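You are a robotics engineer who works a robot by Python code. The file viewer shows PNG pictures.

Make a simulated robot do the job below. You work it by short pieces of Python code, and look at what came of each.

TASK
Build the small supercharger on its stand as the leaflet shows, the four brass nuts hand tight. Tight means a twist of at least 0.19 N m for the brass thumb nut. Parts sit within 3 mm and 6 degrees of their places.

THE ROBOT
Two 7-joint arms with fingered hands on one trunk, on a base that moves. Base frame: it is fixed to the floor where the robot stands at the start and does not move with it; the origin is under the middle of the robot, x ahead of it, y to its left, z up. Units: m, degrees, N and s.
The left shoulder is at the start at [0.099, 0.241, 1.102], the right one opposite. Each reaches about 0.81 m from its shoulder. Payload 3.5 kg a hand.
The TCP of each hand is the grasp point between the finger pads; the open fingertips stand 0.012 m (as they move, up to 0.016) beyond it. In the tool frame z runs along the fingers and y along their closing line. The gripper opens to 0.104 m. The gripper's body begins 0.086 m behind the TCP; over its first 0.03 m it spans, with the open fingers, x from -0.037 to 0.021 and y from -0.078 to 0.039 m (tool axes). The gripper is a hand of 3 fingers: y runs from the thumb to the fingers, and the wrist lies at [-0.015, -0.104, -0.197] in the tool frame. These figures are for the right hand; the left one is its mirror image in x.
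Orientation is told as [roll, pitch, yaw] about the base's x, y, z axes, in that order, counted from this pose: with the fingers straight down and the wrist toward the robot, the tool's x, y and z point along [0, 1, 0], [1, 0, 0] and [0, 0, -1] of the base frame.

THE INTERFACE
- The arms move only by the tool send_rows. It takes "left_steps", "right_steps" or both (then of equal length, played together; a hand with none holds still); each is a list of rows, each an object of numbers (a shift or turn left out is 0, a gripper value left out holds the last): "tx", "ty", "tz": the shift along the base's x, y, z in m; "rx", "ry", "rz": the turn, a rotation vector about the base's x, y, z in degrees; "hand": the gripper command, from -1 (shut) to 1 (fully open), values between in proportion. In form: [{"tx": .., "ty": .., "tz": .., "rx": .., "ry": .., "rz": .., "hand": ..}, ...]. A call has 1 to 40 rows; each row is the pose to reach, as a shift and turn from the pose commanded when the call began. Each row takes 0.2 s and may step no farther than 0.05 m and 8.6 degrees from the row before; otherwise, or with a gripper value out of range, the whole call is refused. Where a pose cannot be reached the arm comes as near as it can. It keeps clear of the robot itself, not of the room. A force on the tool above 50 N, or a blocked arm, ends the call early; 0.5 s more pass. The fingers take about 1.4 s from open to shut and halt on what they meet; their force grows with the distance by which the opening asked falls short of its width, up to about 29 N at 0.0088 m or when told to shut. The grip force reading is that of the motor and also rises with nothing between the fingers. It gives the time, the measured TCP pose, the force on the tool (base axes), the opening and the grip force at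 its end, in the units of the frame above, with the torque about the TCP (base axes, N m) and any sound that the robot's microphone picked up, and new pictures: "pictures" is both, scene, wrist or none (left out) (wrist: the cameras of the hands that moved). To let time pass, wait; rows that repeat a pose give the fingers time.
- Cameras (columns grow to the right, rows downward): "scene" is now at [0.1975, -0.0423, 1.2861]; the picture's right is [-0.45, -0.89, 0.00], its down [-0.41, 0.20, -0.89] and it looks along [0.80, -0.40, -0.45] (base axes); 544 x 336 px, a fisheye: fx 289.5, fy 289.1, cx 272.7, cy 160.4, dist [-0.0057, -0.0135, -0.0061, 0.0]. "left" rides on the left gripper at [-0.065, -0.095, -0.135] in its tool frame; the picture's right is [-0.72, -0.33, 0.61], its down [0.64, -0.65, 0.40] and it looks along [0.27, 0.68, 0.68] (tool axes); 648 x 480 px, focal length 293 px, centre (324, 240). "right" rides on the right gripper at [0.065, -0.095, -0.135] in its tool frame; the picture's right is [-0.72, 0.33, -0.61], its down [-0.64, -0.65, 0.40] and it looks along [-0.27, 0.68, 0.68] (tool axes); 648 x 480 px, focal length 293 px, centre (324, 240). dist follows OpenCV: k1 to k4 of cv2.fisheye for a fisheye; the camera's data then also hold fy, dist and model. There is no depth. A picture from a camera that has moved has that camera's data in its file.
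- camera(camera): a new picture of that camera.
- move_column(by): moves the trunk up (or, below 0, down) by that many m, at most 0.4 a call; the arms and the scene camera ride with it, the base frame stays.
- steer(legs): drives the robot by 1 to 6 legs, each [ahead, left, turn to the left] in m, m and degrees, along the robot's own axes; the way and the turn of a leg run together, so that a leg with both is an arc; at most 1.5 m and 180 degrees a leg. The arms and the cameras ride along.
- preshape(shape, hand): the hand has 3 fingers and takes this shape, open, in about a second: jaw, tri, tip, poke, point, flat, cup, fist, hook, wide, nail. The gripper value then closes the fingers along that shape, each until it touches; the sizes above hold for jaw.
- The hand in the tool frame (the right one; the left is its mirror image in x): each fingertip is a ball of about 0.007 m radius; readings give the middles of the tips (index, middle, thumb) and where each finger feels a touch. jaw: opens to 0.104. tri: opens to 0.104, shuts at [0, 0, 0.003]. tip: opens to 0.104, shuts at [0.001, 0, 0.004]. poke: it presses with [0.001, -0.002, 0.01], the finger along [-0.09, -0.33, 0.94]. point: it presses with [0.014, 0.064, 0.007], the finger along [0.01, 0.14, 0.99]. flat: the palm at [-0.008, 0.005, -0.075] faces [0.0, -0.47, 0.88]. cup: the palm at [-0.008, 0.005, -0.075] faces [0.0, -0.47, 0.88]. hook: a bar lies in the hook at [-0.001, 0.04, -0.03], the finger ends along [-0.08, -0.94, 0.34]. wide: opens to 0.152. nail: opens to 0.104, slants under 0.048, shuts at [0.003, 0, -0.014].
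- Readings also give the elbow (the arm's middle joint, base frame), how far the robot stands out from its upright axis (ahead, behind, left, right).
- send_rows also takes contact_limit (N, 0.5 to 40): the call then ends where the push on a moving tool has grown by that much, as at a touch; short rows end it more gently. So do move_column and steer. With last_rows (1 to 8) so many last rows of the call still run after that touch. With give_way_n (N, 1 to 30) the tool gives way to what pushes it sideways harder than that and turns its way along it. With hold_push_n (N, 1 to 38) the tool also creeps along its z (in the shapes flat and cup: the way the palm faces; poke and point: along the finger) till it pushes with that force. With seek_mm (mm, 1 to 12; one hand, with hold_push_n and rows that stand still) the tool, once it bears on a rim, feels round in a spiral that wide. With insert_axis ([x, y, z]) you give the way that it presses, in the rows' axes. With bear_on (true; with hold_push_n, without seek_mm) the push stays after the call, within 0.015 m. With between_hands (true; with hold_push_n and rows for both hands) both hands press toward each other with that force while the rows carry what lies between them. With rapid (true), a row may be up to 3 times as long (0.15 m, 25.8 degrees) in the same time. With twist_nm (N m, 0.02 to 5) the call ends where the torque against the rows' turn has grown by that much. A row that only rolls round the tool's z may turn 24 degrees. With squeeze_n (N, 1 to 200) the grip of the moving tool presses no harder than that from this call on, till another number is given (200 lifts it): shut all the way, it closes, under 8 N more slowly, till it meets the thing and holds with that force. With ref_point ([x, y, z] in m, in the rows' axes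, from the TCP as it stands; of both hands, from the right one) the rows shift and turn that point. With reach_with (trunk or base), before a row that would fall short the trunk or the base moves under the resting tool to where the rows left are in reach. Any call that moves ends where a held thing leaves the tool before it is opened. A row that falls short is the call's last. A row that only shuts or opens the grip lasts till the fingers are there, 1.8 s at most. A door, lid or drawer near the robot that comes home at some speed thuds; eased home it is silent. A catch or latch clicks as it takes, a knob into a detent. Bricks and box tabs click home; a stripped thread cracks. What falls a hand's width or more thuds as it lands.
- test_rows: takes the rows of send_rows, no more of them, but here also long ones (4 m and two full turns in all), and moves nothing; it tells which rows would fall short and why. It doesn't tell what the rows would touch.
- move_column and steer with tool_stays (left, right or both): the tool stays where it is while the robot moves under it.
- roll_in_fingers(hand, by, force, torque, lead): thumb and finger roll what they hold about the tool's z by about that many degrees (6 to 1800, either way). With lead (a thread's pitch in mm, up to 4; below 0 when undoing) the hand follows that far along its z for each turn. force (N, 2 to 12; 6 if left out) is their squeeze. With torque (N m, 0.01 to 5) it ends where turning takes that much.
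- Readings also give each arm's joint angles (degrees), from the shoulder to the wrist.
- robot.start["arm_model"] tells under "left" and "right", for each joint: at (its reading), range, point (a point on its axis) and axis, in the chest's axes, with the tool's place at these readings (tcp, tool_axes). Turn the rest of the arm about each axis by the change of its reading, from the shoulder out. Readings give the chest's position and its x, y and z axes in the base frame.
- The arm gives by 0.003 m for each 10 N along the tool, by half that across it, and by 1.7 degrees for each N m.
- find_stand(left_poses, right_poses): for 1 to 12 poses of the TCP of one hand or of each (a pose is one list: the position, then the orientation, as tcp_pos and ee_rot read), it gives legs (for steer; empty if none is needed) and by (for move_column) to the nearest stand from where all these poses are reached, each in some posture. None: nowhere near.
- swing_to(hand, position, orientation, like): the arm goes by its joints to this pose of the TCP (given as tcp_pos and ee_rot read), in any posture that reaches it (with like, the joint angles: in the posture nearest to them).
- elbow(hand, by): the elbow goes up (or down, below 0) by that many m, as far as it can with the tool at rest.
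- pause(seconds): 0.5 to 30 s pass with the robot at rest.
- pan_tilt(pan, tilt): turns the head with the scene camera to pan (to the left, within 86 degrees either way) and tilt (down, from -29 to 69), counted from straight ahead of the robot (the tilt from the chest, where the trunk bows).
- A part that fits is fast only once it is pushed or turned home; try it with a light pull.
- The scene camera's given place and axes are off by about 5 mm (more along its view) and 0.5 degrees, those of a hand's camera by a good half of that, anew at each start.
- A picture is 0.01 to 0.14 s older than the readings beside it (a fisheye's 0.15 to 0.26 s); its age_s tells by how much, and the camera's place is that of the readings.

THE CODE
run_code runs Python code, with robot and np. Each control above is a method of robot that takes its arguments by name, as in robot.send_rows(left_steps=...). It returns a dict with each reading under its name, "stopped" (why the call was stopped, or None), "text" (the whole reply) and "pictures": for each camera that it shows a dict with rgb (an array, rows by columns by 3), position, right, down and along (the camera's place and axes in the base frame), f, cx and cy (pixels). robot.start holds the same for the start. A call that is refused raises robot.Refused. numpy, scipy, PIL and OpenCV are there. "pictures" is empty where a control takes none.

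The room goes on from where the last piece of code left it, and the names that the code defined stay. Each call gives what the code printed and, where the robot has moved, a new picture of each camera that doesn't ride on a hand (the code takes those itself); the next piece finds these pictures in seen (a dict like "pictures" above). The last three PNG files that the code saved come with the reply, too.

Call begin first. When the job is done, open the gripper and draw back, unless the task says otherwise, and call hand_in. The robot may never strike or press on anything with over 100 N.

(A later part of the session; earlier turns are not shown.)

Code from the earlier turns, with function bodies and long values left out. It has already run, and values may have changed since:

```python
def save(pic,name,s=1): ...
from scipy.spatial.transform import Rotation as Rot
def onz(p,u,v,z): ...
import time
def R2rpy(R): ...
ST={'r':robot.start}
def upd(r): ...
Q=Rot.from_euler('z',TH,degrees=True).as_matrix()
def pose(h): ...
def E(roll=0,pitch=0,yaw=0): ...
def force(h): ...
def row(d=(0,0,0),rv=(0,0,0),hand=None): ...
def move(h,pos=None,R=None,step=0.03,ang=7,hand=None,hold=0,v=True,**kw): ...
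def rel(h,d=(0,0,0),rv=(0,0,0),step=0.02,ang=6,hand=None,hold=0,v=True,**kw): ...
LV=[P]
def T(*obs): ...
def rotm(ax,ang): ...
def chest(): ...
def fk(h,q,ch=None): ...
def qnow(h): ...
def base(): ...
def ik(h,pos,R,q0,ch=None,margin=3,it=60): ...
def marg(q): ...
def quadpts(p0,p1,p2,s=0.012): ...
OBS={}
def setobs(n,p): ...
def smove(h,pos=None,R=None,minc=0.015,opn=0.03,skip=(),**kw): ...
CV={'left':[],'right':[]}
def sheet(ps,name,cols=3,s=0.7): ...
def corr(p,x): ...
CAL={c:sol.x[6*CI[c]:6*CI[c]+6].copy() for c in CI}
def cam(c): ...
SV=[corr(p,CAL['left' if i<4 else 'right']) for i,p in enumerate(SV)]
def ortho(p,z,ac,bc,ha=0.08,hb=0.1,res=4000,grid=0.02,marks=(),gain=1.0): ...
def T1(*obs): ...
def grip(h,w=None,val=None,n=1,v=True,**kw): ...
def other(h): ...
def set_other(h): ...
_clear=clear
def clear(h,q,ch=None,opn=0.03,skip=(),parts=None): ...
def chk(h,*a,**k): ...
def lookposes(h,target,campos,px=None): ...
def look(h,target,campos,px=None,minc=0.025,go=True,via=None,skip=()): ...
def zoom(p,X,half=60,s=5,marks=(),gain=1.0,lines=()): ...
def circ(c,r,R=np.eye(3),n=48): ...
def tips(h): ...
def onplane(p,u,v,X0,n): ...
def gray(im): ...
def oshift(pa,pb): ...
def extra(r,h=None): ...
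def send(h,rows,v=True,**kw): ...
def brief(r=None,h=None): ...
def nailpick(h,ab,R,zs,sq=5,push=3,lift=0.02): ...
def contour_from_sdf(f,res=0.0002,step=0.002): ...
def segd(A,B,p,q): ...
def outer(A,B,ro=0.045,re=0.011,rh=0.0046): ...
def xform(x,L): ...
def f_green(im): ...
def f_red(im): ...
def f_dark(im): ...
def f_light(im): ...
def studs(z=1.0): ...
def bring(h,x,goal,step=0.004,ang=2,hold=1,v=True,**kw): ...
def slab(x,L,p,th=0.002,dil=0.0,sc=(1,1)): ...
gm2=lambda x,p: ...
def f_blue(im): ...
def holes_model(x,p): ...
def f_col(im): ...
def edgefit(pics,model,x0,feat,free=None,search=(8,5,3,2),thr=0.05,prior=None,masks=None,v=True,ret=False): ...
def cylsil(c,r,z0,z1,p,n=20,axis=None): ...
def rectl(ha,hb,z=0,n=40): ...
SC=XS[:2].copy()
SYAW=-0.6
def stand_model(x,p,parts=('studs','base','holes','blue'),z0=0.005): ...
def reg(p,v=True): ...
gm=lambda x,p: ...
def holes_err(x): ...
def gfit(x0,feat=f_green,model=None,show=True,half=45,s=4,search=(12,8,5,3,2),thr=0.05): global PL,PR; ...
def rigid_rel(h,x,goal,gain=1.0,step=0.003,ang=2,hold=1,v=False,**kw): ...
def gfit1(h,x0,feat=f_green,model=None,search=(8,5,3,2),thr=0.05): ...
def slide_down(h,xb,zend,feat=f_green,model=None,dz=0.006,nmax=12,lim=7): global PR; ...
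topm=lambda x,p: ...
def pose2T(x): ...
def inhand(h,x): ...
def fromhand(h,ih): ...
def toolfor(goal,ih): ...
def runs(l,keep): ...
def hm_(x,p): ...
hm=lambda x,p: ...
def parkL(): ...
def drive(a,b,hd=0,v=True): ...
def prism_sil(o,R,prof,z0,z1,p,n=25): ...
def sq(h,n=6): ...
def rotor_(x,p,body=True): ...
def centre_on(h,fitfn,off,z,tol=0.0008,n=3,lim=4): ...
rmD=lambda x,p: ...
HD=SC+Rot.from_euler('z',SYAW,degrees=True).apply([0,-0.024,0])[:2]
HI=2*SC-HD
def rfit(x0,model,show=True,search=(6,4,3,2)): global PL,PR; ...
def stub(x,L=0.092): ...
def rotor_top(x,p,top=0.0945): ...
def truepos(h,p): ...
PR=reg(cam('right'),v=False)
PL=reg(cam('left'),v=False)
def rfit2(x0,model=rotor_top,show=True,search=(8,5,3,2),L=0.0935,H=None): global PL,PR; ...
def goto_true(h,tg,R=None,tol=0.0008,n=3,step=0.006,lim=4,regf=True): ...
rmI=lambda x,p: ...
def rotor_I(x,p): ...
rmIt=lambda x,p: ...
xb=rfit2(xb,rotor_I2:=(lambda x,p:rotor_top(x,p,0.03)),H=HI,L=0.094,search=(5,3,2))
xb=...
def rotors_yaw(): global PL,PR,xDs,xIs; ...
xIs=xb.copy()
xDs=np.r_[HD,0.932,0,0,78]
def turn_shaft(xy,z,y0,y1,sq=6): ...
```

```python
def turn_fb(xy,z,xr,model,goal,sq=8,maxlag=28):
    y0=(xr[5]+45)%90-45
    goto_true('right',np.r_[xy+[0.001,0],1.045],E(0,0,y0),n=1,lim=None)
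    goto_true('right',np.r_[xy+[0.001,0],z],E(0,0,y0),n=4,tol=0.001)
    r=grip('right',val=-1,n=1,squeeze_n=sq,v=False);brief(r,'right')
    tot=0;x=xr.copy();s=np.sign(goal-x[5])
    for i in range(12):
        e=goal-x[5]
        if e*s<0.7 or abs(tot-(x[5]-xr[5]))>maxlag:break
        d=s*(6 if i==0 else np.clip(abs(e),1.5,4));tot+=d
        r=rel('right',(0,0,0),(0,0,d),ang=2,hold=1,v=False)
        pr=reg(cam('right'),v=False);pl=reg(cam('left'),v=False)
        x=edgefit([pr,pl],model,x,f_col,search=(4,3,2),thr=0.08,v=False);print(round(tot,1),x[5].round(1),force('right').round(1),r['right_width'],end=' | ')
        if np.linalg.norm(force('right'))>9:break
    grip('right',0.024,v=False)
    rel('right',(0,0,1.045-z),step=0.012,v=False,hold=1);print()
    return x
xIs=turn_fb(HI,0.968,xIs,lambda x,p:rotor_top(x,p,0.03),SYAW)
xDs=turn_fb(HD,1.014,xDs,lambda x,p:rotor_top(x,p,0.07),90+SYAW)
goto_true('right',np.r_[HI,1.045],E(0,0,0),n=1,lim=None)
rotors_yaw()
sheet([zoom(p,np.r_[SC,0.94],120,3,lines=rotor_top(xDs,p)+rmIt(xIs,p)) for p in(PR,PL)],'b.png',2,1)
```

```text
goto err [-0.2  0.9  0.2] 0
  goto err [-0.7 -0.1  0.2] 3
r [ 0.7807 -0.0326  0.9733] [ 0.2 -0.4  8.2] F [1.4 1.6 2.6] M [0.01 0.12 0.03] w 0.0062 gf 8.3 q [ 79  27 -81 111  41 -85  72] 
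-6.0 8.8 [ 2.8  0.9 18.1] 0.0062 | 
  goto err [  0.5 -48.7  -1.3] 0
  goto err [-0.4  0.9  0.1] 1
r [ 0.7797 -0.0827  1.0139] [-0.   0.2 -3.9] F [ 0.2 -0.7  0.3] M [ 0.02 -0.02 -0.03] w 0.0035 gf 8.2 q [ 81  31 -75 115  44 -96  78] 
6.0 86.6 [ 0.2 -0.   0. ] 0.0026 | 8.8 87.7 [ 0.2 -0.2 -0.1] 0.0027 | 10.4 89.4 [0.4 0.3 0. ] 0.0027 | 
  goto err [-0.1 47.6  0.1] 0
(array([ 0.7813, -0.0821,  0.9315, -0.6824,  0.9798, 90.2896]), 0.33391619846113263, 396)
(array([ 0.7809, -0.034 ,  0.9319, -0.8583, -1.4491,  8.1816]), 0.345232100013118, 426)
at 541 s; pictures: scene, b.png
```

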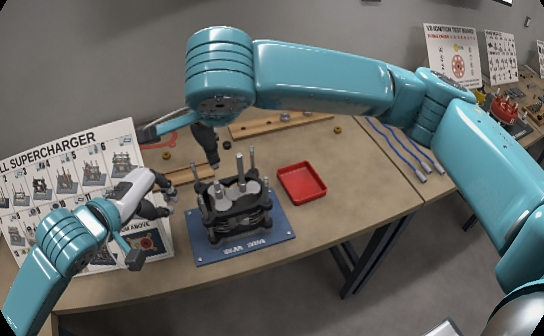

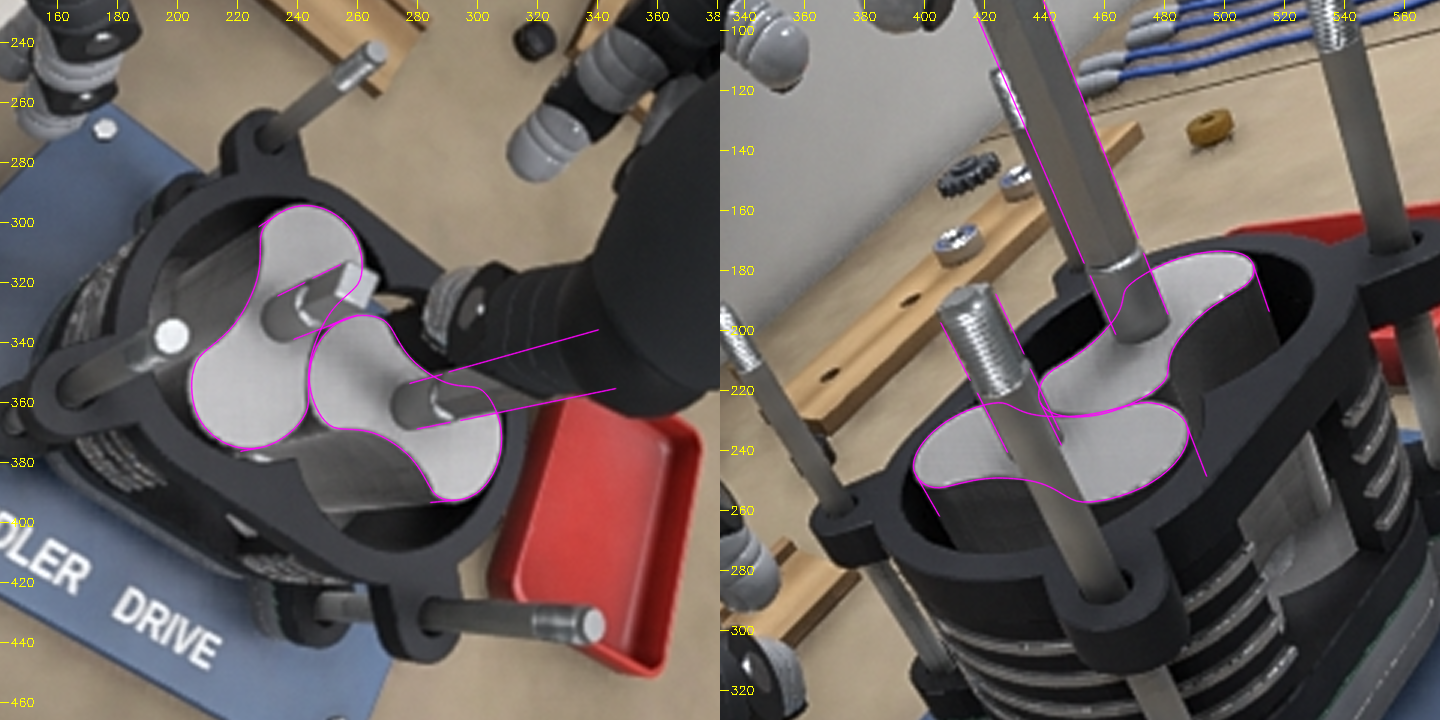

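```python
r=upd(robot.preshape(shape='tri',hand='right'));grip('right',0.040)
goto_true('right',np.r_[HI,0.950],E(0,0,8),n=3,tol=0.001)
for i in range(2): r=send('right',[row()]*6,hold_push_n=8,v=False)
brief(r,'right');extra(r,'right')
x=xIs.copy()
for i in range(8):
    e=SYAW-x[5]
    if e>-0.8:break
    d=-np.clip(abs(e),2,4)
    r=send('right',[row(rv=(0,0,d/2)),row(rv=(0,0,d)),row(rv=(0,0,d))],hold_push_n=8,v=False)
    pr=reg(cam('right'),v=False);pl=reg(cam('left'),v=False)
    x=edgefit([pr,pl],lambda x,p:rotor_top(x,p,0.044),x,f_col,free=[0,1,5],search=(4,3,2),thr=0.08,v=False);print(R2rpy(pose('right')[1])[2].round(1),x[5].round(1),force('right').round(1),r['right_moment'])
rel('right',(0,0,0.1),step=0.01,v=False)
goto_true('right',np.r_[HI,1.045],E(0,0,0),n=1,lim=None);xIs=x
rotors_yaw()
sheet([zoom(p,np.r_[SC,0.94],120,3,lines=rotor_top(xDs,p)+rmIt(xIs,p)) for p in(PR,PL)],'b.png',2,1)
```

```text
w 0.0389 gf 0.0 tips [[0.0085, 0.025, 0.0032], [-0.0093, 0.0249, 0.0042], [0.0005, -0.0269, 0.0027]] {}
  goto err [ 0.3 -0.  -0.1] 2
r [ 0.7788 -0.0342  0.9447] [ 0.4 -0.2  8.2] F [-1.2 -1.3  8.7] M [-0.    0.1   0.08] w 0.0401 gf 0.1 q [ 76  27 -82 109  37 -83  73] 
   > right_mean force: [-1.41, -0.94, 8.11] | right_touch: [-, [-0.0122, 0.0259, 0.0117], [0.0032, -0.0323, 0.0118]] | right joints allow a turn about the tool's z of: [130.0, -160.0] | stops so far: 1
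4.5 7.5 [-0.5 -2.6  7.1] [0.06, 0.1, 0.04]
0.4 4.4 [-0.4  0.2  7.9] [-0.04, -0.05, 0.07]
-3.5 4.2 [ 0.1 -0.5  8.5] [0.05, 0.09, 0.05]
-7.4 1.3 [-0.2 -0.9  5.3] [0.06, 0.05, 0.05]
-9.5 0.5 [ 0.9 -1.4 10. ] [-0.01, 0.05, 0.1]
-11.6 -0.4 [ 0.3 -1.3  9.1] [-0.03, 0.06, 0.01]
  goto err [ 0.6 -0.7  6.8] 0
(array([ 0.781 , -0.0818,  0.9317, -0.6545,  0.9533, 90.3502]), 0.3941781052543424, 376)
(array([ 0.7808, -0.0339,  0.9321, -0.2285, -1.3227, -1.6809]), 0.3478872250979651, 436)
at 561 s; pictures: scene, b.png
```

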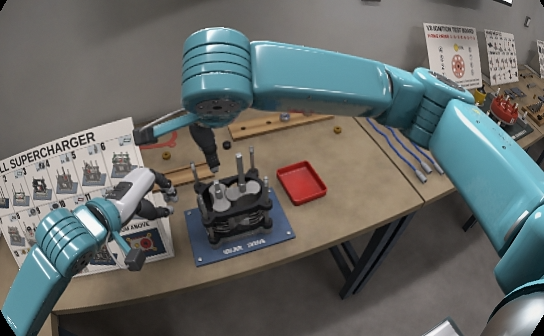

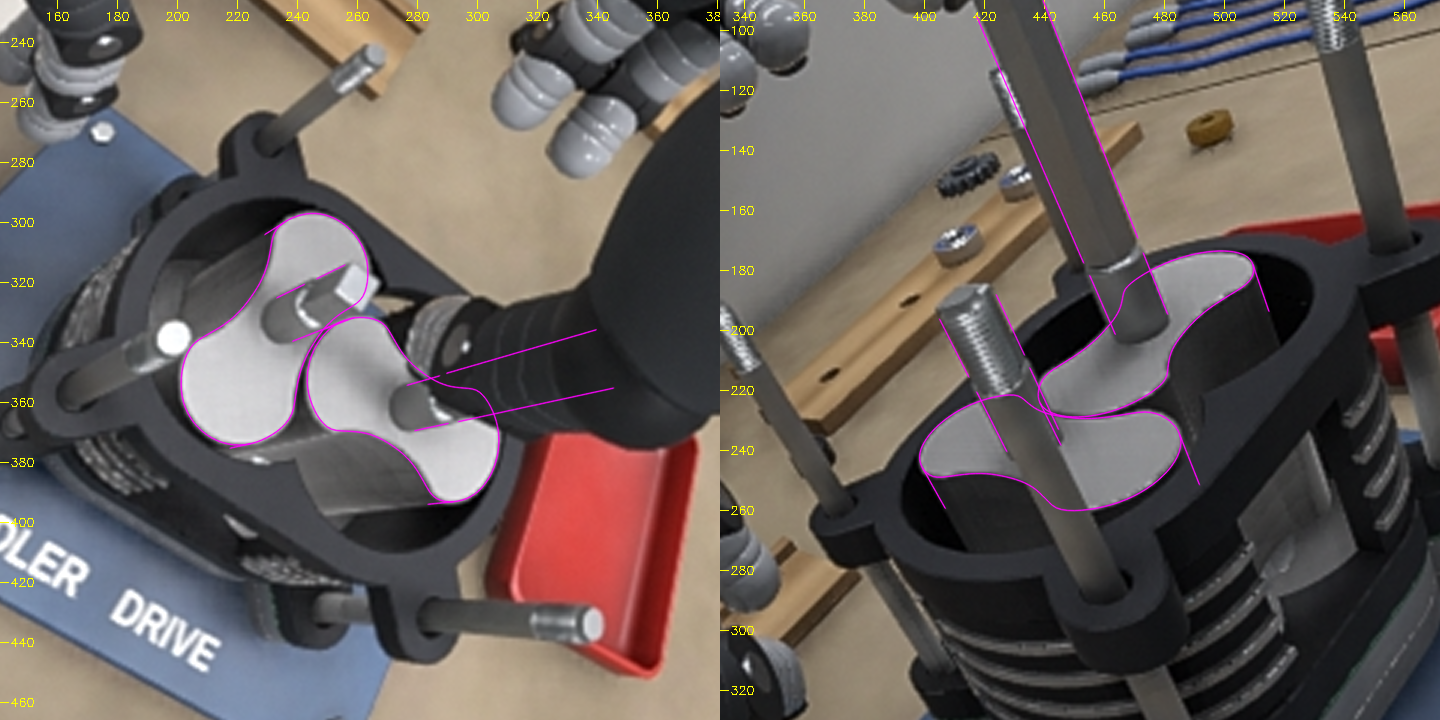

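```python
A,B,C,D=SV[:4]
xG2=edgefit([A,B,C],gm,[1.185,0.39,0.82,0,0,-3],f_green,free=[0,1,5],search=(12,8,5,3,2))
sheet([ortho(A,0.821,1.09,0.40,0.19,0.27,res=2400,grid=0.05),ortho(B,0.821,1.09,0.12,0.19,0.27,res=2400,grid=0.05)],'a.png',1,1)
print('cover',T((A,1031,273),(B,828,411)),T((A,949,339),(B,765,464)),T((A,1143,340),(B,896,490)),T((A,1042,412),(B,819,545)))
print('bplate',T((A,908,605),(B,712,708)),T((A,799,680),(B,628,768),(D,1236,413)),T((A,977,695),(B,749,797)),T((A,851,773),(B,654,858),(D,1221,518)))
print('mailer',T((A,728,645),(B,583,730),(D,1160,343)),onz(D,962/2,812/2,0.82))
Sx=corr(CV['scene'][2],CAL['scene']);save(Sx,'b.png',2.5)
print('leafTL',T((A,893,832),(corr(LV[1],CAL['left']),451,241)))
print('wall',onz(A,640,30,0.82),onz(A,360,262,.82),onz(D,325,365,.82))
```

```text
fit [ 1.1912  0.3952  0.82    0.      0.     -3.7002] n [617, 435, 533] med 0.33
cover (array([1.2341, 0.2057, 0.8594]), [1.6, 1.6]) (array([1.2373, 0.2897, 0.857 ]), [1.2, 1.2]) (array([1.1192, 0.2094, 0.8555]), [0.7, 0.7]) (array([1.1218, 0.2937, 0.8569]), [1.1, 1.1])
bplate (array([1.0641, 0.4734, 0.839 ]), [0.6, 0.6]) (array([1.0652, 0.5905, 0.8364]), [0.5, 1.5, 2.0]) (array([0.9802, 0.4747, 0.84  ]), [0.3, 0.3]) (array([0.9806, 0.5913, 0.8377]), [0.7, 1.4, 1.9])
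mailer (array([1.137 , 0.6409, 0.8277]), [2.1, 1.2, 3.0]) [0.7221 0.7133 0.82  ]
leafTL (array([0.9007, 0.5093, 1.086 ]), [0.1, 0.1])
wall [ 1.2656 -0.0551  0.82  ] [1.2689 0.585  0.82  ] [0.6651 1.0271 0.82  ]
at 561 s; pictures: a.png, b.png
```

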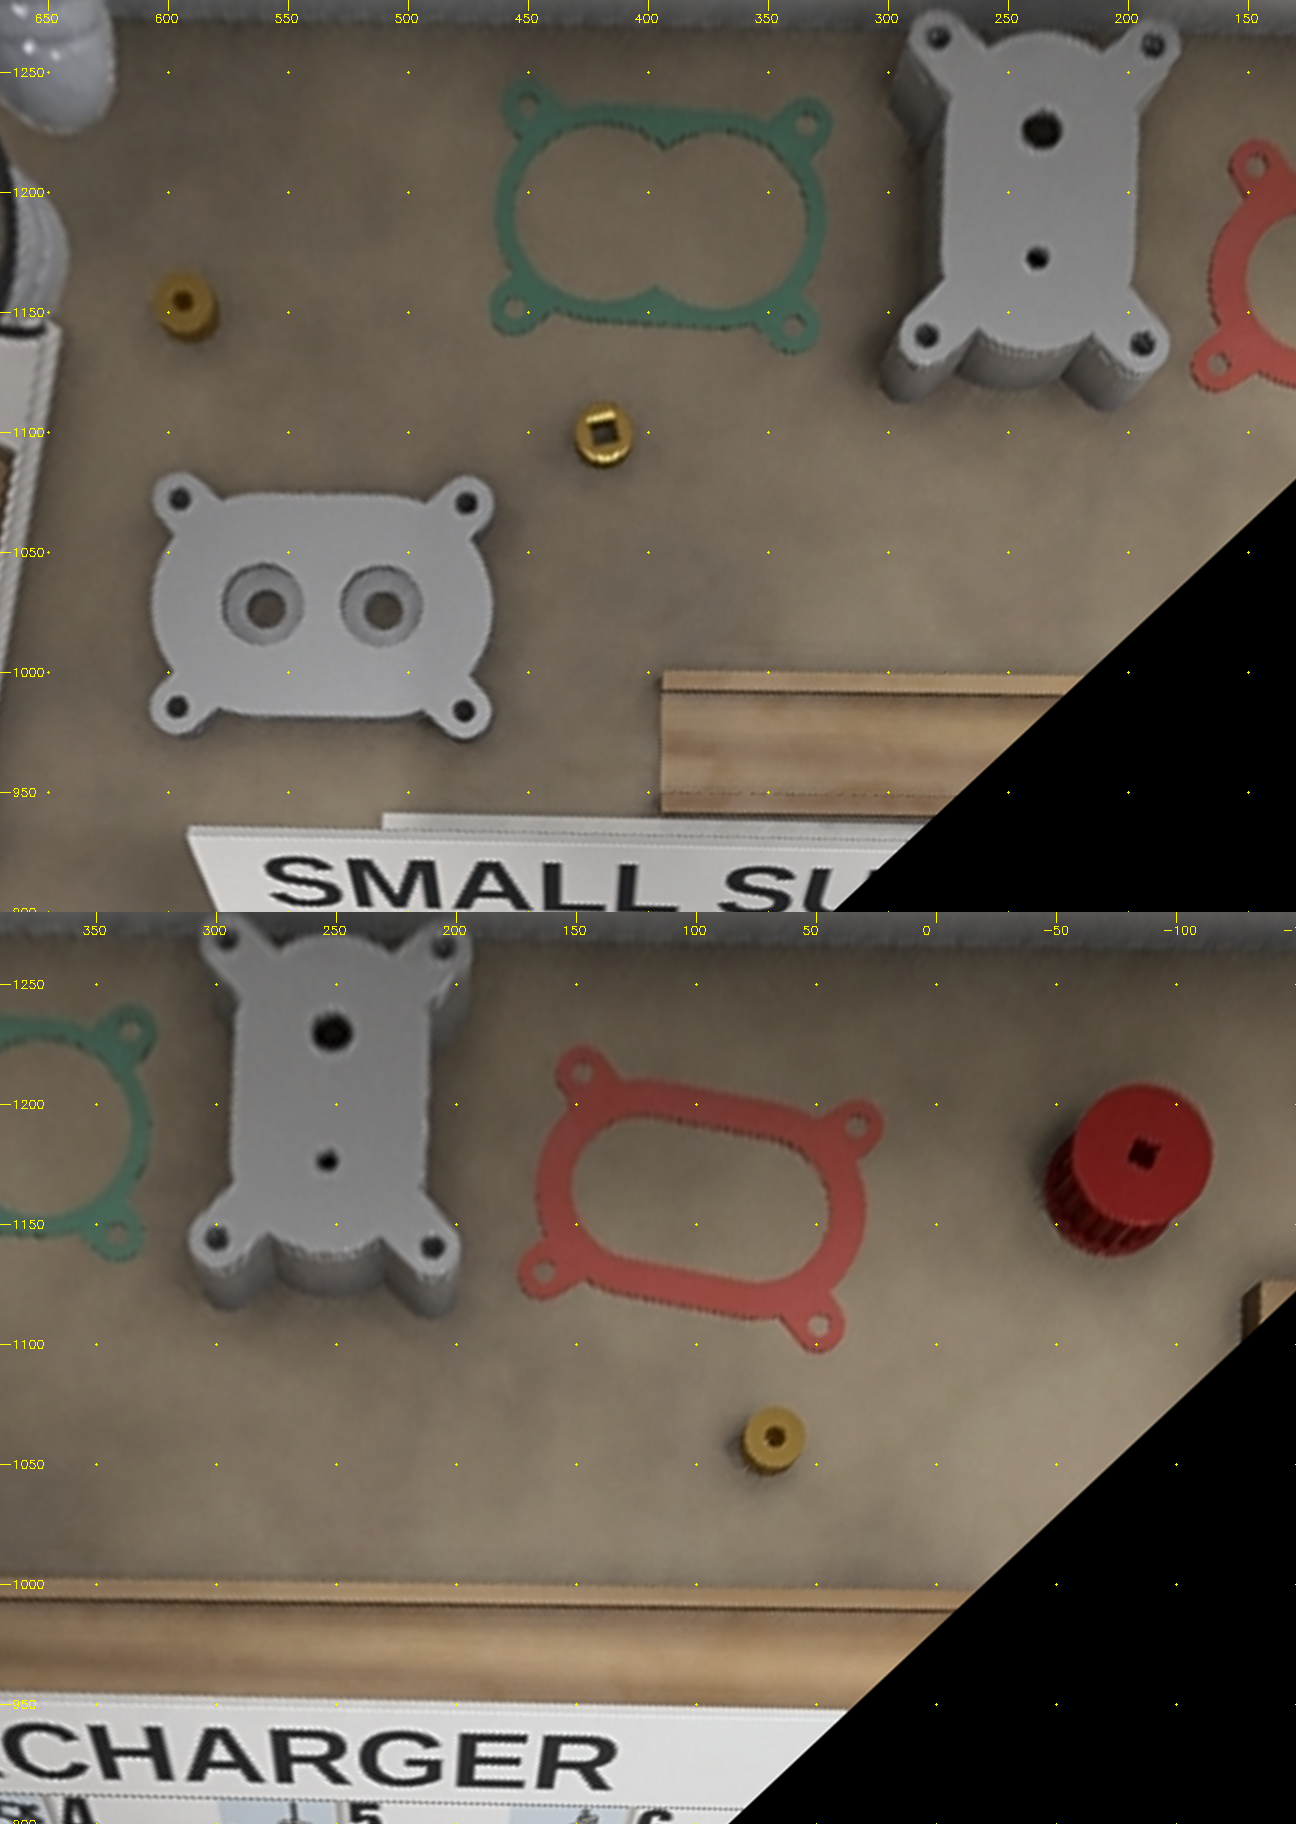

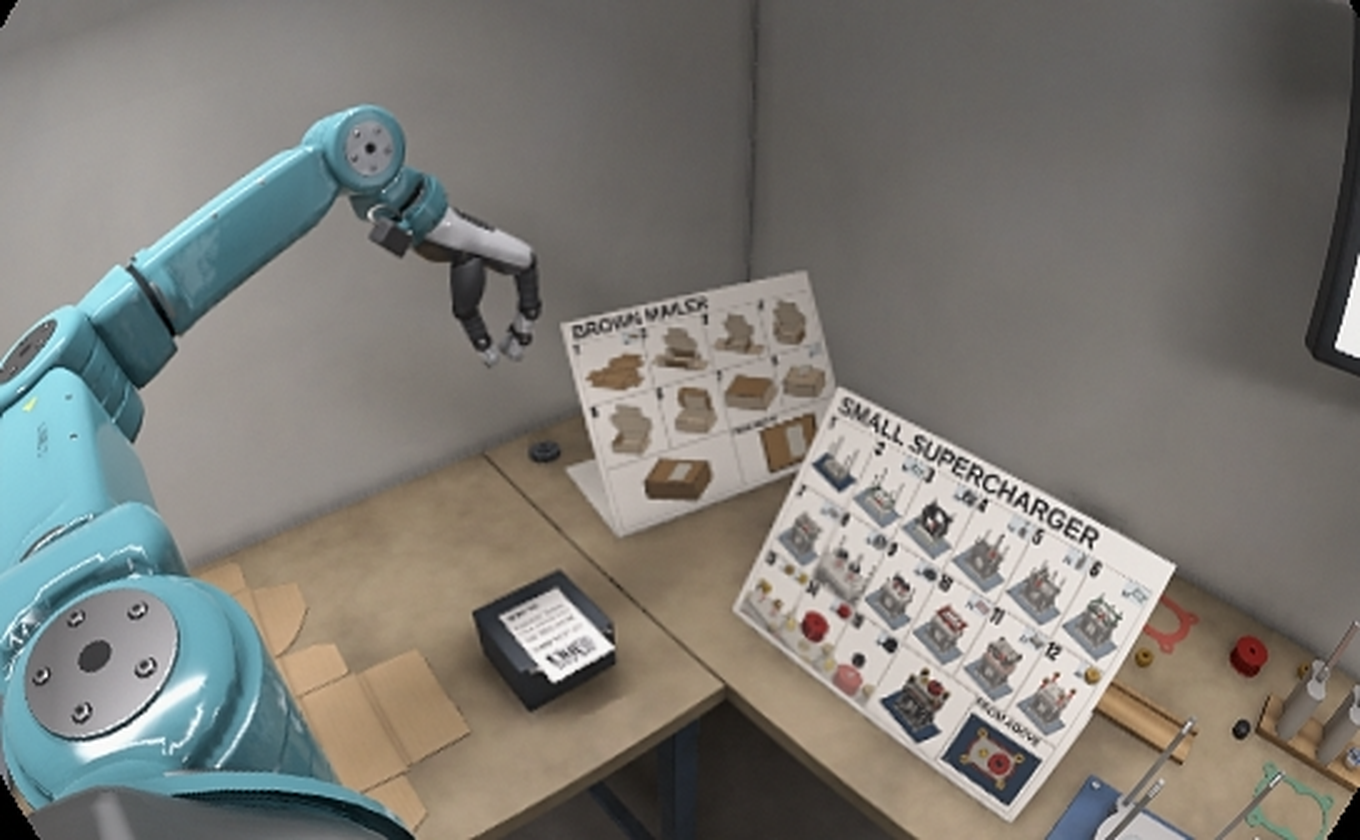

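```python
setobs('leaf',np.r_[quadpts((0.737,0.085,0.82),(0.745,0.517,0.82),(0.895,0.08,1.092)),quadpts((0.938,0.085,0.82),(0.944,0.512,0.82),(0.897,0.085,1.092)),quadpts((0.74,0.1,0.82),(0.94,0.1,0.82),(0.897,0.1,1.092),0.02)[:0]])
setobs('mailer',np.r_[quadpts((0.722,0.713,0.82),(1.14,0.638,0.82),(0.750,0.866,1.092)),quadpts((0.757,0.91,0.82),(1.175,0.835,0.82),(0.750,0.866,1.092))])
if 'rotors' in OBS: del OBS['rotors']
CHD=np.array([[0,0.0785,1.1065,12.8],[0.12,0.0397,1.2229,6.5],[0.2,0.0215,1.305,3.7],[0.35,0.005,1.455,0.8]])
def chest_at(a,b,hd,d):
    x,z,pt=[np.interp(d,CHD[:,0],CHD[:,i]) for i in(1,2,3)];Rz=rotm([0,0,1],np.radians(hd))
    return np.array([a,b,0])+Rz@[x,0,z],Rz@rotm([0,1,0],np.radians(pt))
def trunk(): return -0.2-ST['r']['trunk travel left (down, up)'][0]
print(trunk(),chest()[0],chest_at(*base(),trunk())[0])
SEEDS=[np.array(s,float) for s in([80,30,-70,70,60,-60,20],[100,50,-110,70,90,-50,-10],[60,50,-50,70,70,-70,0],[110,20,-120,50,100,-50,-40])]
def plan(h,poses,As=(0.46,),Bs=(0.0,0.1,0.2),Hs=(-50,-35,-20,0),Ds=(0.12,0.2,0.28),opn=0.02,top=4,skip=('other',)):
    out=[]
    for a in As:
     for b in Bs:
      for hd in Hs:
       for d in Ds:
        ch=chest_at(a,b,hd,d);best=None
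        for s in SEEDS:
            q=s;w=(9,);mg=99;qs=[]
            for pos,R in poses:
                q,e=ik(h,pos,R,q,ch,it=30)
                if e>1e-3 or q[3]<25:w=None;break
                w=min(w,_clear(h,q,ch,opn,skip)[0]);mg=min(mg,marg(q));qs.append(q.round())
            if w is None:continue
            sc=min(w[0],0.06)*1000+min(mg,20)*0.5
            if best is None or sc>best[0]:best=(round(sc,1),(a,b,hd,d),w,round(mg),qs)
        if best:out.append(best)
    out.sort(key=lambda x:-x[0])
    for o in out[:top]:print(o[:4],[q.astype(int).tolist() for q in o[4]])
    return out
t0=time.time()
o=plan('left',[((1.155,0.3976,0.814),E(0,0,-3.7)),((1.12,0.40,1.12),E(0,0,-3.7))]);print(time.time()-t0)
o=plan('left',[((1.098,0.418,0.826),E(0,0,-45)),((1.09,0.40,1.12),E(0,0,-45))])
```

```text
0.118 [0.3208 0.0199 1.2251] [0.3214 0.0193 1.221 ]
(60.0, (0.46, 0.2, -50, 0.2), (0.05, 'leaf', 'fore'), 23) [[63, 82, -124, 77, 1, -20, 134], [65, 123, -74, 115, 71, -50, 54]]
(np.float64(53.6), (0.46, 0.2, -50, 0.28), (0.048, 'leaf', 'fore'), 11) [[40, 65, -113, 53, -19, -14, 161], [60, 116, -85, 113, 55, -40, 68]]
(np.float64(40.9), (0.46, 0.2, -50, 0.12), (0.039, 'leaf', 'fore'), 4) [[30, 99, -79, 94, 18, -22, 112], [35, 143, -57, 114, 104, -30, 40]]
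(np.float64(38.6), (0.46, 0.0, -50, 0.12), (0.036, 'leaf', 'fore'), 5) [[15, 97, -97, 63, 76, 24, 66], [-1, 142, -97, 85, 58, 45, 95]]
3.0225846767425537
(47.0, (0.46, 0.2, -50, 0.28), (0.037, 'leaf', 'cam'), 21) [[38, 70, -122, 53, 74, 32, 37], [10, 126, -70, 105, 42, 18, 66]]
(np.float64(43.3), (0.46, 0.1, -50, 0.2), (0.037, 'leaf', 'fore'), 13) [[42, 85, -130, 57, 64, 43, 45], [24, 134, -84, 93, 19, 39, 84]]
(np.float64(41.8), (0.46, 0.2, -50, 0.2), (0.038, 'leaf', 'cam'), 8) [[54, 89, -122, 76, 62, 21, 35], [10, 139, -70, 107, 36, 27, 78]]
(np.float64(38.5), (0.46, 0.2, -50, 0.12), (0.037, 'leaf', 'cam'), 3) [[15, 105, -81, 91, 64, 22, 36], [35, 144, -66, 105, -12, 36, 122]]
at 561 s; pictures: none, as the robot has not moved
```

```python
def Bw(v,B=None):
    B=base() if B is None else B
    return np.r_[B[:2],0]+rotm([0,0,1],np.radians(B[2]))@np.array(v,float)
def park(h,z=1.24):
    t,R=pose(h);s=1 if h=='left' else -1;op=ST['r'][h+'_width']/2
    if t[2]<1.12: smove(h,np.r_[t[0]-0.01,t[1]+0.02*s,min(t[2]+0.15,1.15)],R,opn=op,v=False,minc=0.003)
    smove(h,Bw((0.36,0.38*s,z)),E(0,0,base()[2]-10*s),opn=op,v=False,minc=0.003)
def set_trunk(d):
    if abs(d-trunk())>0.015: upd(robot.move_column(by=float(d-trunk())))
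    print('trunk',round(trunk(),3),ST['r']['stopped'])
park('right');park('left')
set_trunk(0.2)
brief()
drive(0.33,0.15)
r=upd(robot.steer(legs=[[0,0,-50]]));print(base(),r['stopped'])
drive(0.455,0.19,-50)
r=upd(robot.pan_tilt(pan=55,tilt=45));brief()
```

```text
trunk 0.2 None
l [0.6458 0.3954 1.3212] [  0.   -0.1 -10.3] F [ 0.  -0.4  0.6] M [-0.02 -0.01  0.  ] w 0.0044 gf 0.0 q [  71   75  -14  118   91 -108   27] 
r [ 0.6394 -0.363   1.3205] [ 0.2 -0.1  9.4] F [ 0.8 -0.3  1. ] M [0.   0.02 0.01] w 0.0412 gf 0.0 q [  78   80  -24  118   94 -102   26] 
base [ 0.333   0.1482 -0.3   ] None
[  0.334    0.1484 -50.4   ] None
base [  0.4556   0.1906 -50.6   ] None
l [0.9771 0.1536 1.3212] [ -0.1  -0.3 -60.3] F [0.2 0.3 0.8] M [-0.   -0.02  0.01] w 0.0044 gf 0.1 q [  71   75  -14  118   91 -108   27] 
r [ 0.3914 -0.3296  1.3199] [  0.2  -0.2 -40.6] F [-1.1 -0.8 -0.1] M [ 0.05  0.01 -0.01] w 0.0412 gf 0.0 q [  78   80  -24  118   94 -102   26]
at 579 s; pictures: scene
```

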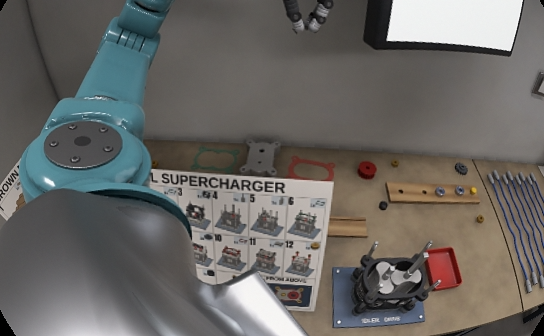

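```python
def drive_chk(path):
    B=base();c,Rc=chest();w=(9,)
    P=[B]+[np.array(p,float) for p in path]
    for p0,p1 in zip(P[:-1],P[1:]):
        for t in np.linspace(0,1,9)[1:]:
            p=p0+t*(p1-p0);Rz=rotm([0,0,1],np.radians(p[2]-B[2]));ch=(np.r_[p[:2],0]+Rz@(c-np.r_[B[:2],0]),Rz@Rc)
            for h in('left','right'): w=min(w,_clear(h,qnow(h),ch,ST['r'][h+'_width']/2,('other',))[0]+(h,))
    return w
def goto_base(a,b,hd,minc=0.03,turn_first=None):
    B=base();opts=[[(a,b,B[2]),(a,b,hd)],[(B[0],B[1],hd),(a,b,hd)]]
    if turn_first is not None:opts=[opts[int(turn_first)]]
    w,path=max([(drive_chk(o),o) for o in opts],key=lambda x:x[0][0])
    if w[0]<minc: raise RuntimeError(f'drive refused {w}')
    for p in path:
        B=base();d=Rot.from_euler('z',-B[2],degrees=True).apply([p[0]-B[0],p[1]-B[1],0]);dh=p[2]-B[2]
        if abs(dh)>2.5: r=upd(robot.steer(legs=[[0.0,0.0,float(dh)]]))
        elif np.linalg.norm(d)>0.012: r=upd(robot.steer(legs=[[float(d[0]),float(d[1]),0.0]]))
        else: continue
        if r['stopped']: raise RuntimeError(r['stopped'])
    print('base',base(),w)
def guarded(h,pos,R=None,minc=0.02,seg=0.05,step=0.015,skip=(),**kw):
    pos=np.array(pos,float);R=pose(h)[1] if R is None else R;op=ST['r'][h+'_width']/2
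    for k in range(25):
        t,R0_=pose(h);d=pos-t;rv=Rot.from_matrix(R@R0_.T).as_rotvec();n=max(np.linalg.norm(d)/seg,np.linalg.norm(rv)/0.35)
        f=1 if n<1.2 else 1/np.ceil(n)
        p1=t+d*f;R1=Rot.from_rotvec(rv*f).as_matrix()@R0_
        for j in range(4):
            w,e,q=chk(h,p1,R1,op,skip)
            if (w[0]>=minc+0.012 or w[2] not in('fore','up')) or j==3:break
            z0=fk(h,qnow(h))[2][3][2];upd(robot.elbow(hand=h,by=0.03))
            if fk(h,qnow(h))[2][3][2]-z0<0.004:w,e,q=chk(h,p1,R1,op,skip);break
        if w[0]<minc or e>0.004: raise RuntimeError(f'not moved: {w} {e} {q} at {t}')
        r=move(h,p1,R1,step=step,ang=6,hold=1 if f==1 else 0,v=False,**kw)
        if r['stopped']: raise RuntimeError('stopped')
        if f==1:break
    brief(r,h);print('   clear',clear(h,qnow(h),opn=op,skip=skip)[:2])
r=upd(robot.preshape(shape='tri',hand='left'));grip('left',0.042)
guarded('left',(1.09,0.42,1.13),E(0,0,-15),seg=0.12,step=0.03)
guarded('left',(1.098,0.43,0.95),E(0,0,-10))
P=cam('left');BL=[P];save(P,'a.png',1.5)
```

```text
w 0.0425 gf 0.1 tips [[-0.0093, 0.0273, 0.0044], [0.009, 0.0284, 0.0041], [0.0, -0.0281, 0.0032]] {}
l [1.0907 0.4207 1.1324] [ -0.1  -0.2 -14.9] F [-0.3  0.3  0.2] M [-0.04 -0.   -0.02] w 0.0427 gf 0.1 q [ 71 132 -79 116  84 -44  28] 
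   clear [(0.127, 'wall', 'fing'), (0.153, 'leaf', 'thumb')]
l [1.1008 0.4295 0.9511] [ 0.1 -0.1 -9.9] F [-1.9 -0.4  0.1] M [-0.02 -0.03  0.  ] w 0.0427 gf 0.0 q [  84  118 -118  105   43  -27   62] 
   clear [(0.058, 'leaf', 'fore'), (0.116, 'wall', 'fing')]
at 592 s; pictures: scene, a.png
```

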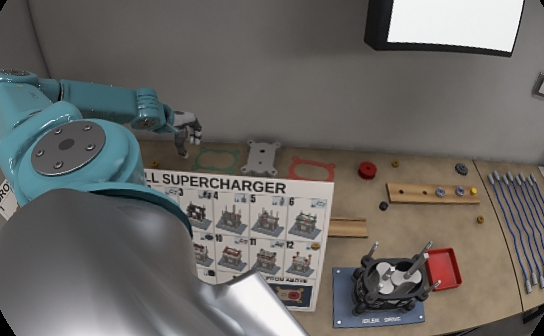

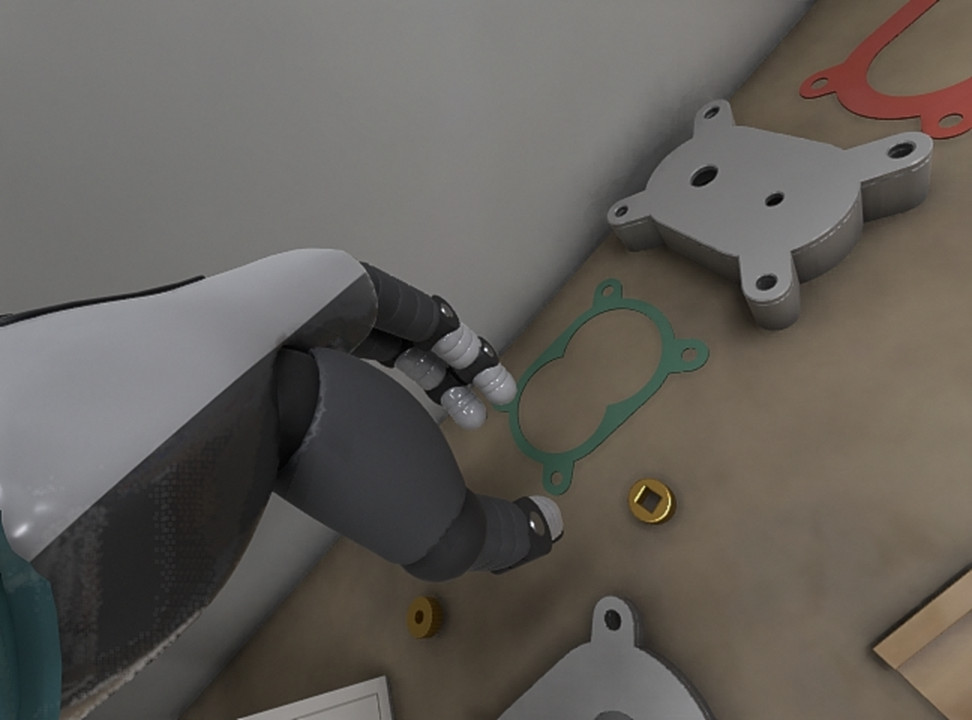

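```python
def f_brass(im): im=im.astype(float);return (im[...,0]+im[...,1]-2*im[...,2])/(im.sum(-1)+40)*1.5
UC=circ((0,0,0),1,n=60)
def cyl_model(x,p): return slab(x,[UC*x[6]],p,x[7])
def findcyl(pics,xy,r,hgt,feat=f_brass,z=0.82,free=(0,1),search=(12,8,5,3,2),v=True,thr=0.06):
    return edgefit(pics,cyl_model,[xy[0],xy[1],z,0,0,0,r,hgt],feat,free=list(free),search=search,thr=thr,v=v)
xs=findcyl([P],onz(P,652/1.5,501/1.5,0.825),0.011,0.01,free=(0,1,6,7))
xn=findcyl([P],onz(P,423/1.5,617/1.5,0.826),0.012,0.012,free=(0,1,6,7))
xG2=edgefit([P],gm,xG2,f_green,free=[0,1,5])
for yaw in(-10,0,10,25,40):
    for pt in(0,10,20):
        w,e,q=chk('left',(xs[0],xs[1],0.832),rotm([0,1,0],np.radians(pt))@E(0,0,yaw),0.02);print(yaw,pt,w,e,q)
sheet([zoom(P,xs[:3],30,8,lines=cyl_model(xs,P)),zoom(P,xn[:3],30,8,lines=cyl_model(xn,P))],'a.png',2,1)
```

```text
fit [ 1.0979  0.4199  0.82    0.      0.      0.      0.0126 -0.0106] n [52] med 0.24
fit [1.1494 0.5945 0.82   0.     0.     0.     0.0124 0.0099] n [60] med 0.14
fit [ 1.19    0.3955  0.82    0.      0.     -3.6555] n [580] med 0.14
-10 0 (0.014, 'leaf', 'fore') 0.0001 [  83.   93. -146.   89.  -20.  -21.  143.]
-10 10 (0.04, 'leaf', 'fore') 0.0001 [  88.   93. -146.   83.   35.   -9.   89.]
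-10 20 (0.059, 'leaf', 'fore') 0.0001 [  70.   89. -127.   74.  114.  -15.   14.]
0 0 (0.013, 'leaf', 'fore') 0.0002 [  84.   92. -146.   91.   -4.  -28.  136.]
0 10 (0.037, 'leaf', 'fore') 0.0001 [  90.   92. -146.   86.   34.  -19.   98.]
0 20 (0.058, 'leaf', 'fore') 0.0002 [  77.   89. -132.   77.   86.  -20.   50.]
10 0 (0.014, 'leaf', 'fore') 0.0002 [  85.   91. -146.   93.    7.  -34.  136.]
10 10 (0.037, 'leaf', 'fore') 0.0001 [  91.   91. -146.   87.   37.  -27.  105.]
10 20 (0.056, 'leaf', 'fore') 0.0002 [  82.   88. -137.   79.   74.  -27.   71.]
25 0 (0.012, 'leaf', 'fore') 0.0002 [  86.   87. -146.   94.   21.  -43.  139.]
25 10 (0.037, 'leaf', 'fore') 0.0001 [  91.   87. -146.   88.   43.  -38.  115.]
25 20 (0.055, 'leaf', 'fore') 0.0002 [  86.   84. -141.   79.   70.  -37.   89.]
40 0 (0.017, 'leaf', 'fore') 0.0001 [  87.   83. -146.   92.   34.  -50.  144.]
40 10 (0.04, 'leaf', 'fore') 0.0002 [  90.   82. -146.   86.   53.  -46.  123.]
40 20 (0.054, 'leaf', 'fore') 0.0002 [  86.   79. -142.   76.   75.  -46.  101.]
at 592 s; pictures: a.png
```

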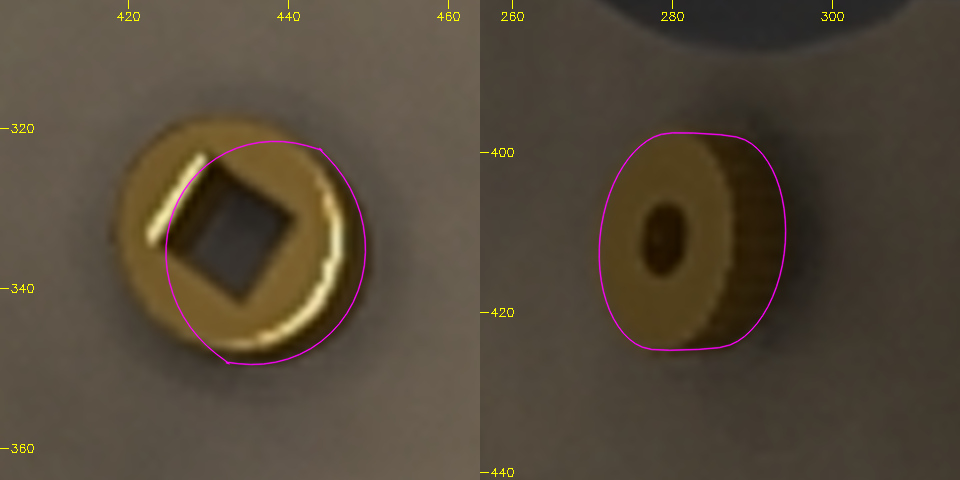

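```python
xs=findcyl([P],(1.096,0.418),0.0115,0.009,free=(0,1,6,7),search=(6,4,3,2))
for nm,xy in(('spacer',xs[:2]),('nut',xn[:2])):
  for yaw in(-25,-40,-55,-70,-85,-100):
    w,e,q=chk('left',(xy[0],xy[1],0.832),E(0,0,yaw),0.02);print(nm,yaw,w,e,q)
print('gasket',chk('left',(1.1535,0.398,0.814),E(0,0,-3.7),0.02))
```

```text
fit [1.0976 0.4199 0.82   0.     0.     0.     0.0124 0.0054] n [60] med 0.1
spacer -25 (0.018, 'leaf', 'fore') 0.0014 [  81.   93. -146.   84.  -61.  -15.  172.]
spacer -40 (0.029, 'leaf', 'fore') 0.0001 [  77.   90. -146.   76.   69.   20.   33.]
spacer -55 (0.042, 'leaf', 'cam') 0.0002 [  62.   87. -134.   67.   47.   31.   45.]
spacer -70 (0.046, 'leaf', 'cam') 0.0002 [  41.   84. -112.   57.   30.   43.   50.]
spacer -85 (0.049, 'leaf', 'cam') 0.0002 [ 32.  78. -99.  43.  15.  56.  50.]
spacer -100 (0.035, 'leaf', 'up') 0.0002 [ 30.  69. -91.  24.   1.  73.  47.]
nut -25 (-0.004, 'leaf', 'fore') 0.0057 [  11.   65. -145.   11.   97.   53.   83.]
nut -40 (0.006, 'leaf', 'fore') 0.0279 [  16.   68. -146.   18.   95.   61.   68.]
nut -55 (-0.004, 'leaf', 'fore') 0.0494 [   5.   64. -144.    4.   96.   68.   66.]
nut -70 (0.016, 'leaf', 'fore') 0.0645 [  18.   69. -146.   18.   86.   73.   49.]
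nut -85 (0.022, 'leaf', 'fore') 0.08 [  21.   70. -146.   18.   78.   78.   39.]
nut -100 (0.031, 'leaf', 'fore') 0.0942 [  27.   71. -146.   19.   67.   80.   27.]
gasket ((0.038, 'leaf', 'fore'), 0.0002, array([  76.,   79., -144.,   75.,  -11.,  -18.,  152.]))
at 592 s; pictures: none, as the robot has not moved
```

```python
r=upd(robot.preshape(shape='nail',hand='left'));grip('left',0.024)
def gpoint(x,d): return np.array(x[:2])+rotm([0,0,1],np.radians(x[5]))[:2,:2]@np.array(d)
pp=gpoint(xG2,(-0.0355,0.001))
guarded('left',np.r_[pp,0.86],E(0,0,xG2[5]),minc=0.02)
p=cam('left');xG2=edgefit([p],gm,xG2,f_green,free=[0,1,5]);pp=gpoint(xG2,(-0.0355,0.001))
guarded('left',np.r_[pp,0.828],E(0,0,xG2[5]),minc=0.02)
p=centre_on('left',lambda p:gpoint(edgefit([p],gm,xG2,f_green,free=[0,1,5],v=False),(-0.0355,0.001)),(0,0,0),0.821)
print(clear('left',qnow('left'))[:2]);save(zoom(p,(370,300),130,3),'a.png')
```

```text
w 0.0237 gf 0.1 tips [[-0.0023, 0.0169, -0.0155], [0.009, -0.0039, -0.0479], [-0.0021, -0.0202, -0.0157]] {}
l [1.1529 0.3992 0.8598] [ 0.  -0.3 -3.4] F [-0.5  0.   0.5] M [-0.   -0.03 -0.02] w 0.024 gf 0.0 q [  95   91 -148   84   16  -21  112] 
   clear [(0.058, 'leaf', 'fore'), (0.066, 'wall', 'fing')]
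fit [ 1.1889  0.3974  0.82    0.      0.     -3.6136] n [363] med 0.15
l [1.1524 0.4013 0.8301] [-0.1  0.1 -3.4] F [-0.4 -0.3 -0.1] M [-0.    0.01  0.02] w 0.024 gf 0.1 q [  82   83 -146   78   -3  -18  140] 
   clear [(0.056, 'leaf', 'fore'), (0.065, 'wall', 'fing')]
  d [ 1.1 -2.  -9.1]
  d [ 0.4 -0.8 -0.3]
[(0.054, 'leaf', 'fore'), (0.056, 'wall', 'fing')]
at 600 s; pictures: scene, a.png
```

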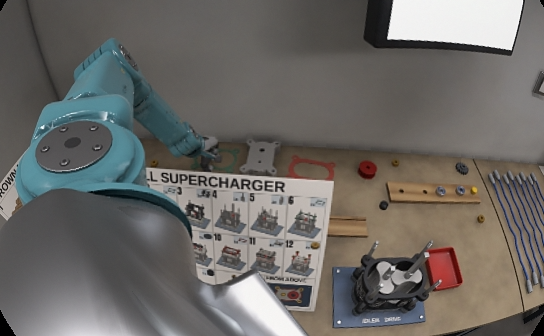

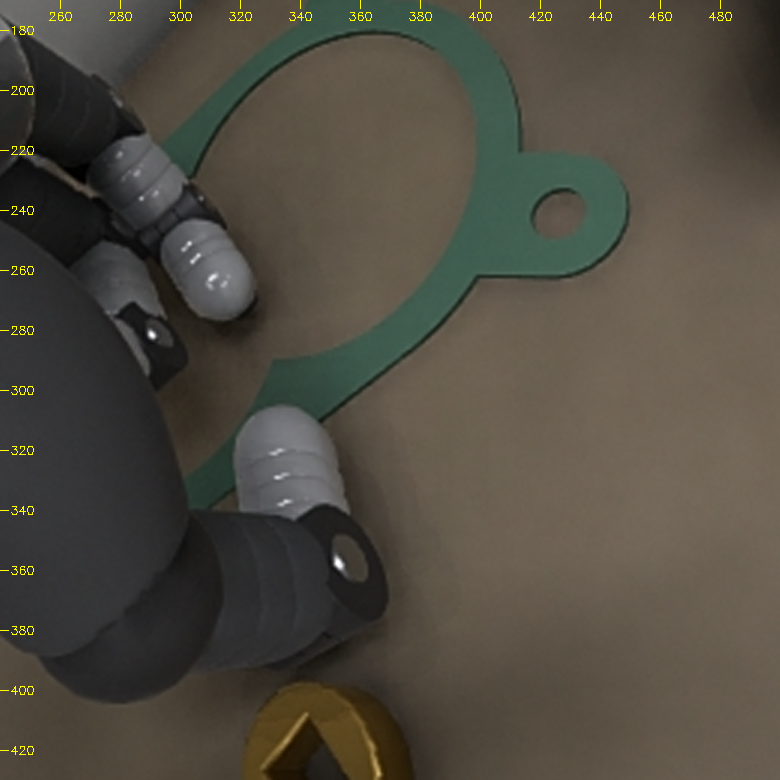

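```python
def nail_close(h,sq=5,push=3,lift=0.02):
    for i in range(4):
        r=send(h,[row()]*6,hold_push_n=push,v=False)
        if (Q.T@np.array(r[h+'_mean force']))[2]>push*0.6:break
    brief(r,h);print('  ',r.get(h+'_touch'))
    r=send(h,[row(hand=-1)]*3,hold_push_n=push,squeeze_n=sq,v=False);brief(r,h);print('  ',r.get(h+'_touch'))
    if lift: r=rel(h,(0,0,lift),step=0.005,hold=1,v=False);brief(r,h);print('  ',r.get(h+'_touch'))
    return r
nail_close('left',sq=6,lift=0.025)
p=cam('left');t,R=pose('left');x=edgefit([p],gm,np.r_[xG2[:2],t[2]+0.007,0,0,xG2[5]],f_green,search=(14,10,6,3,2));IH=inhand('left',x)
save(zoom(p,(370,270),130,3,lines=gm(x,p)),'a.png')
```

```text
l [1.1538 0.3986 0.8131] [-0.3  0.  -3.5] F [-0.7 -0.5  3.2] M [-0.02 -0.05  0.04] w 0.0247 gf 0.1 q [  74   80 -141   75   -9  -18  149] 
   [[-0.0057, 0.0146, -0.0079], None, None]
l [1.1536 0.3989 0.8134] [-0.2  0.  -3.5] F [0.4 1.2 3.6] M [-0.02 -0.04  0.06] w 0.0115 gf 6.0 q [  74   80 -141   75   -8  -18  148] 
   [[-0.0025, 0.0104, -0.0068], None, [0.0004, -0.009, -0.008]]
l [1.1538 0.3978 0.835 ] [-0.2  0.1 -3.5] F [0.6 0.2 0. ] M [ 0.01 -0.02 -0.01] w 0.0107 gf 6.5 q [  86   86 -145   80    4  -18  130] 
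   [[-0.0012, 0.0076, -0.0072], None, [0.0006, -0.0088, -0.0081]]
fit [ 1.1883  0.3943  0.8431 -1.0931  4.0878 -5.262 ] n [334] med 0.28
at 606 s; pictures: scene, a.png
```

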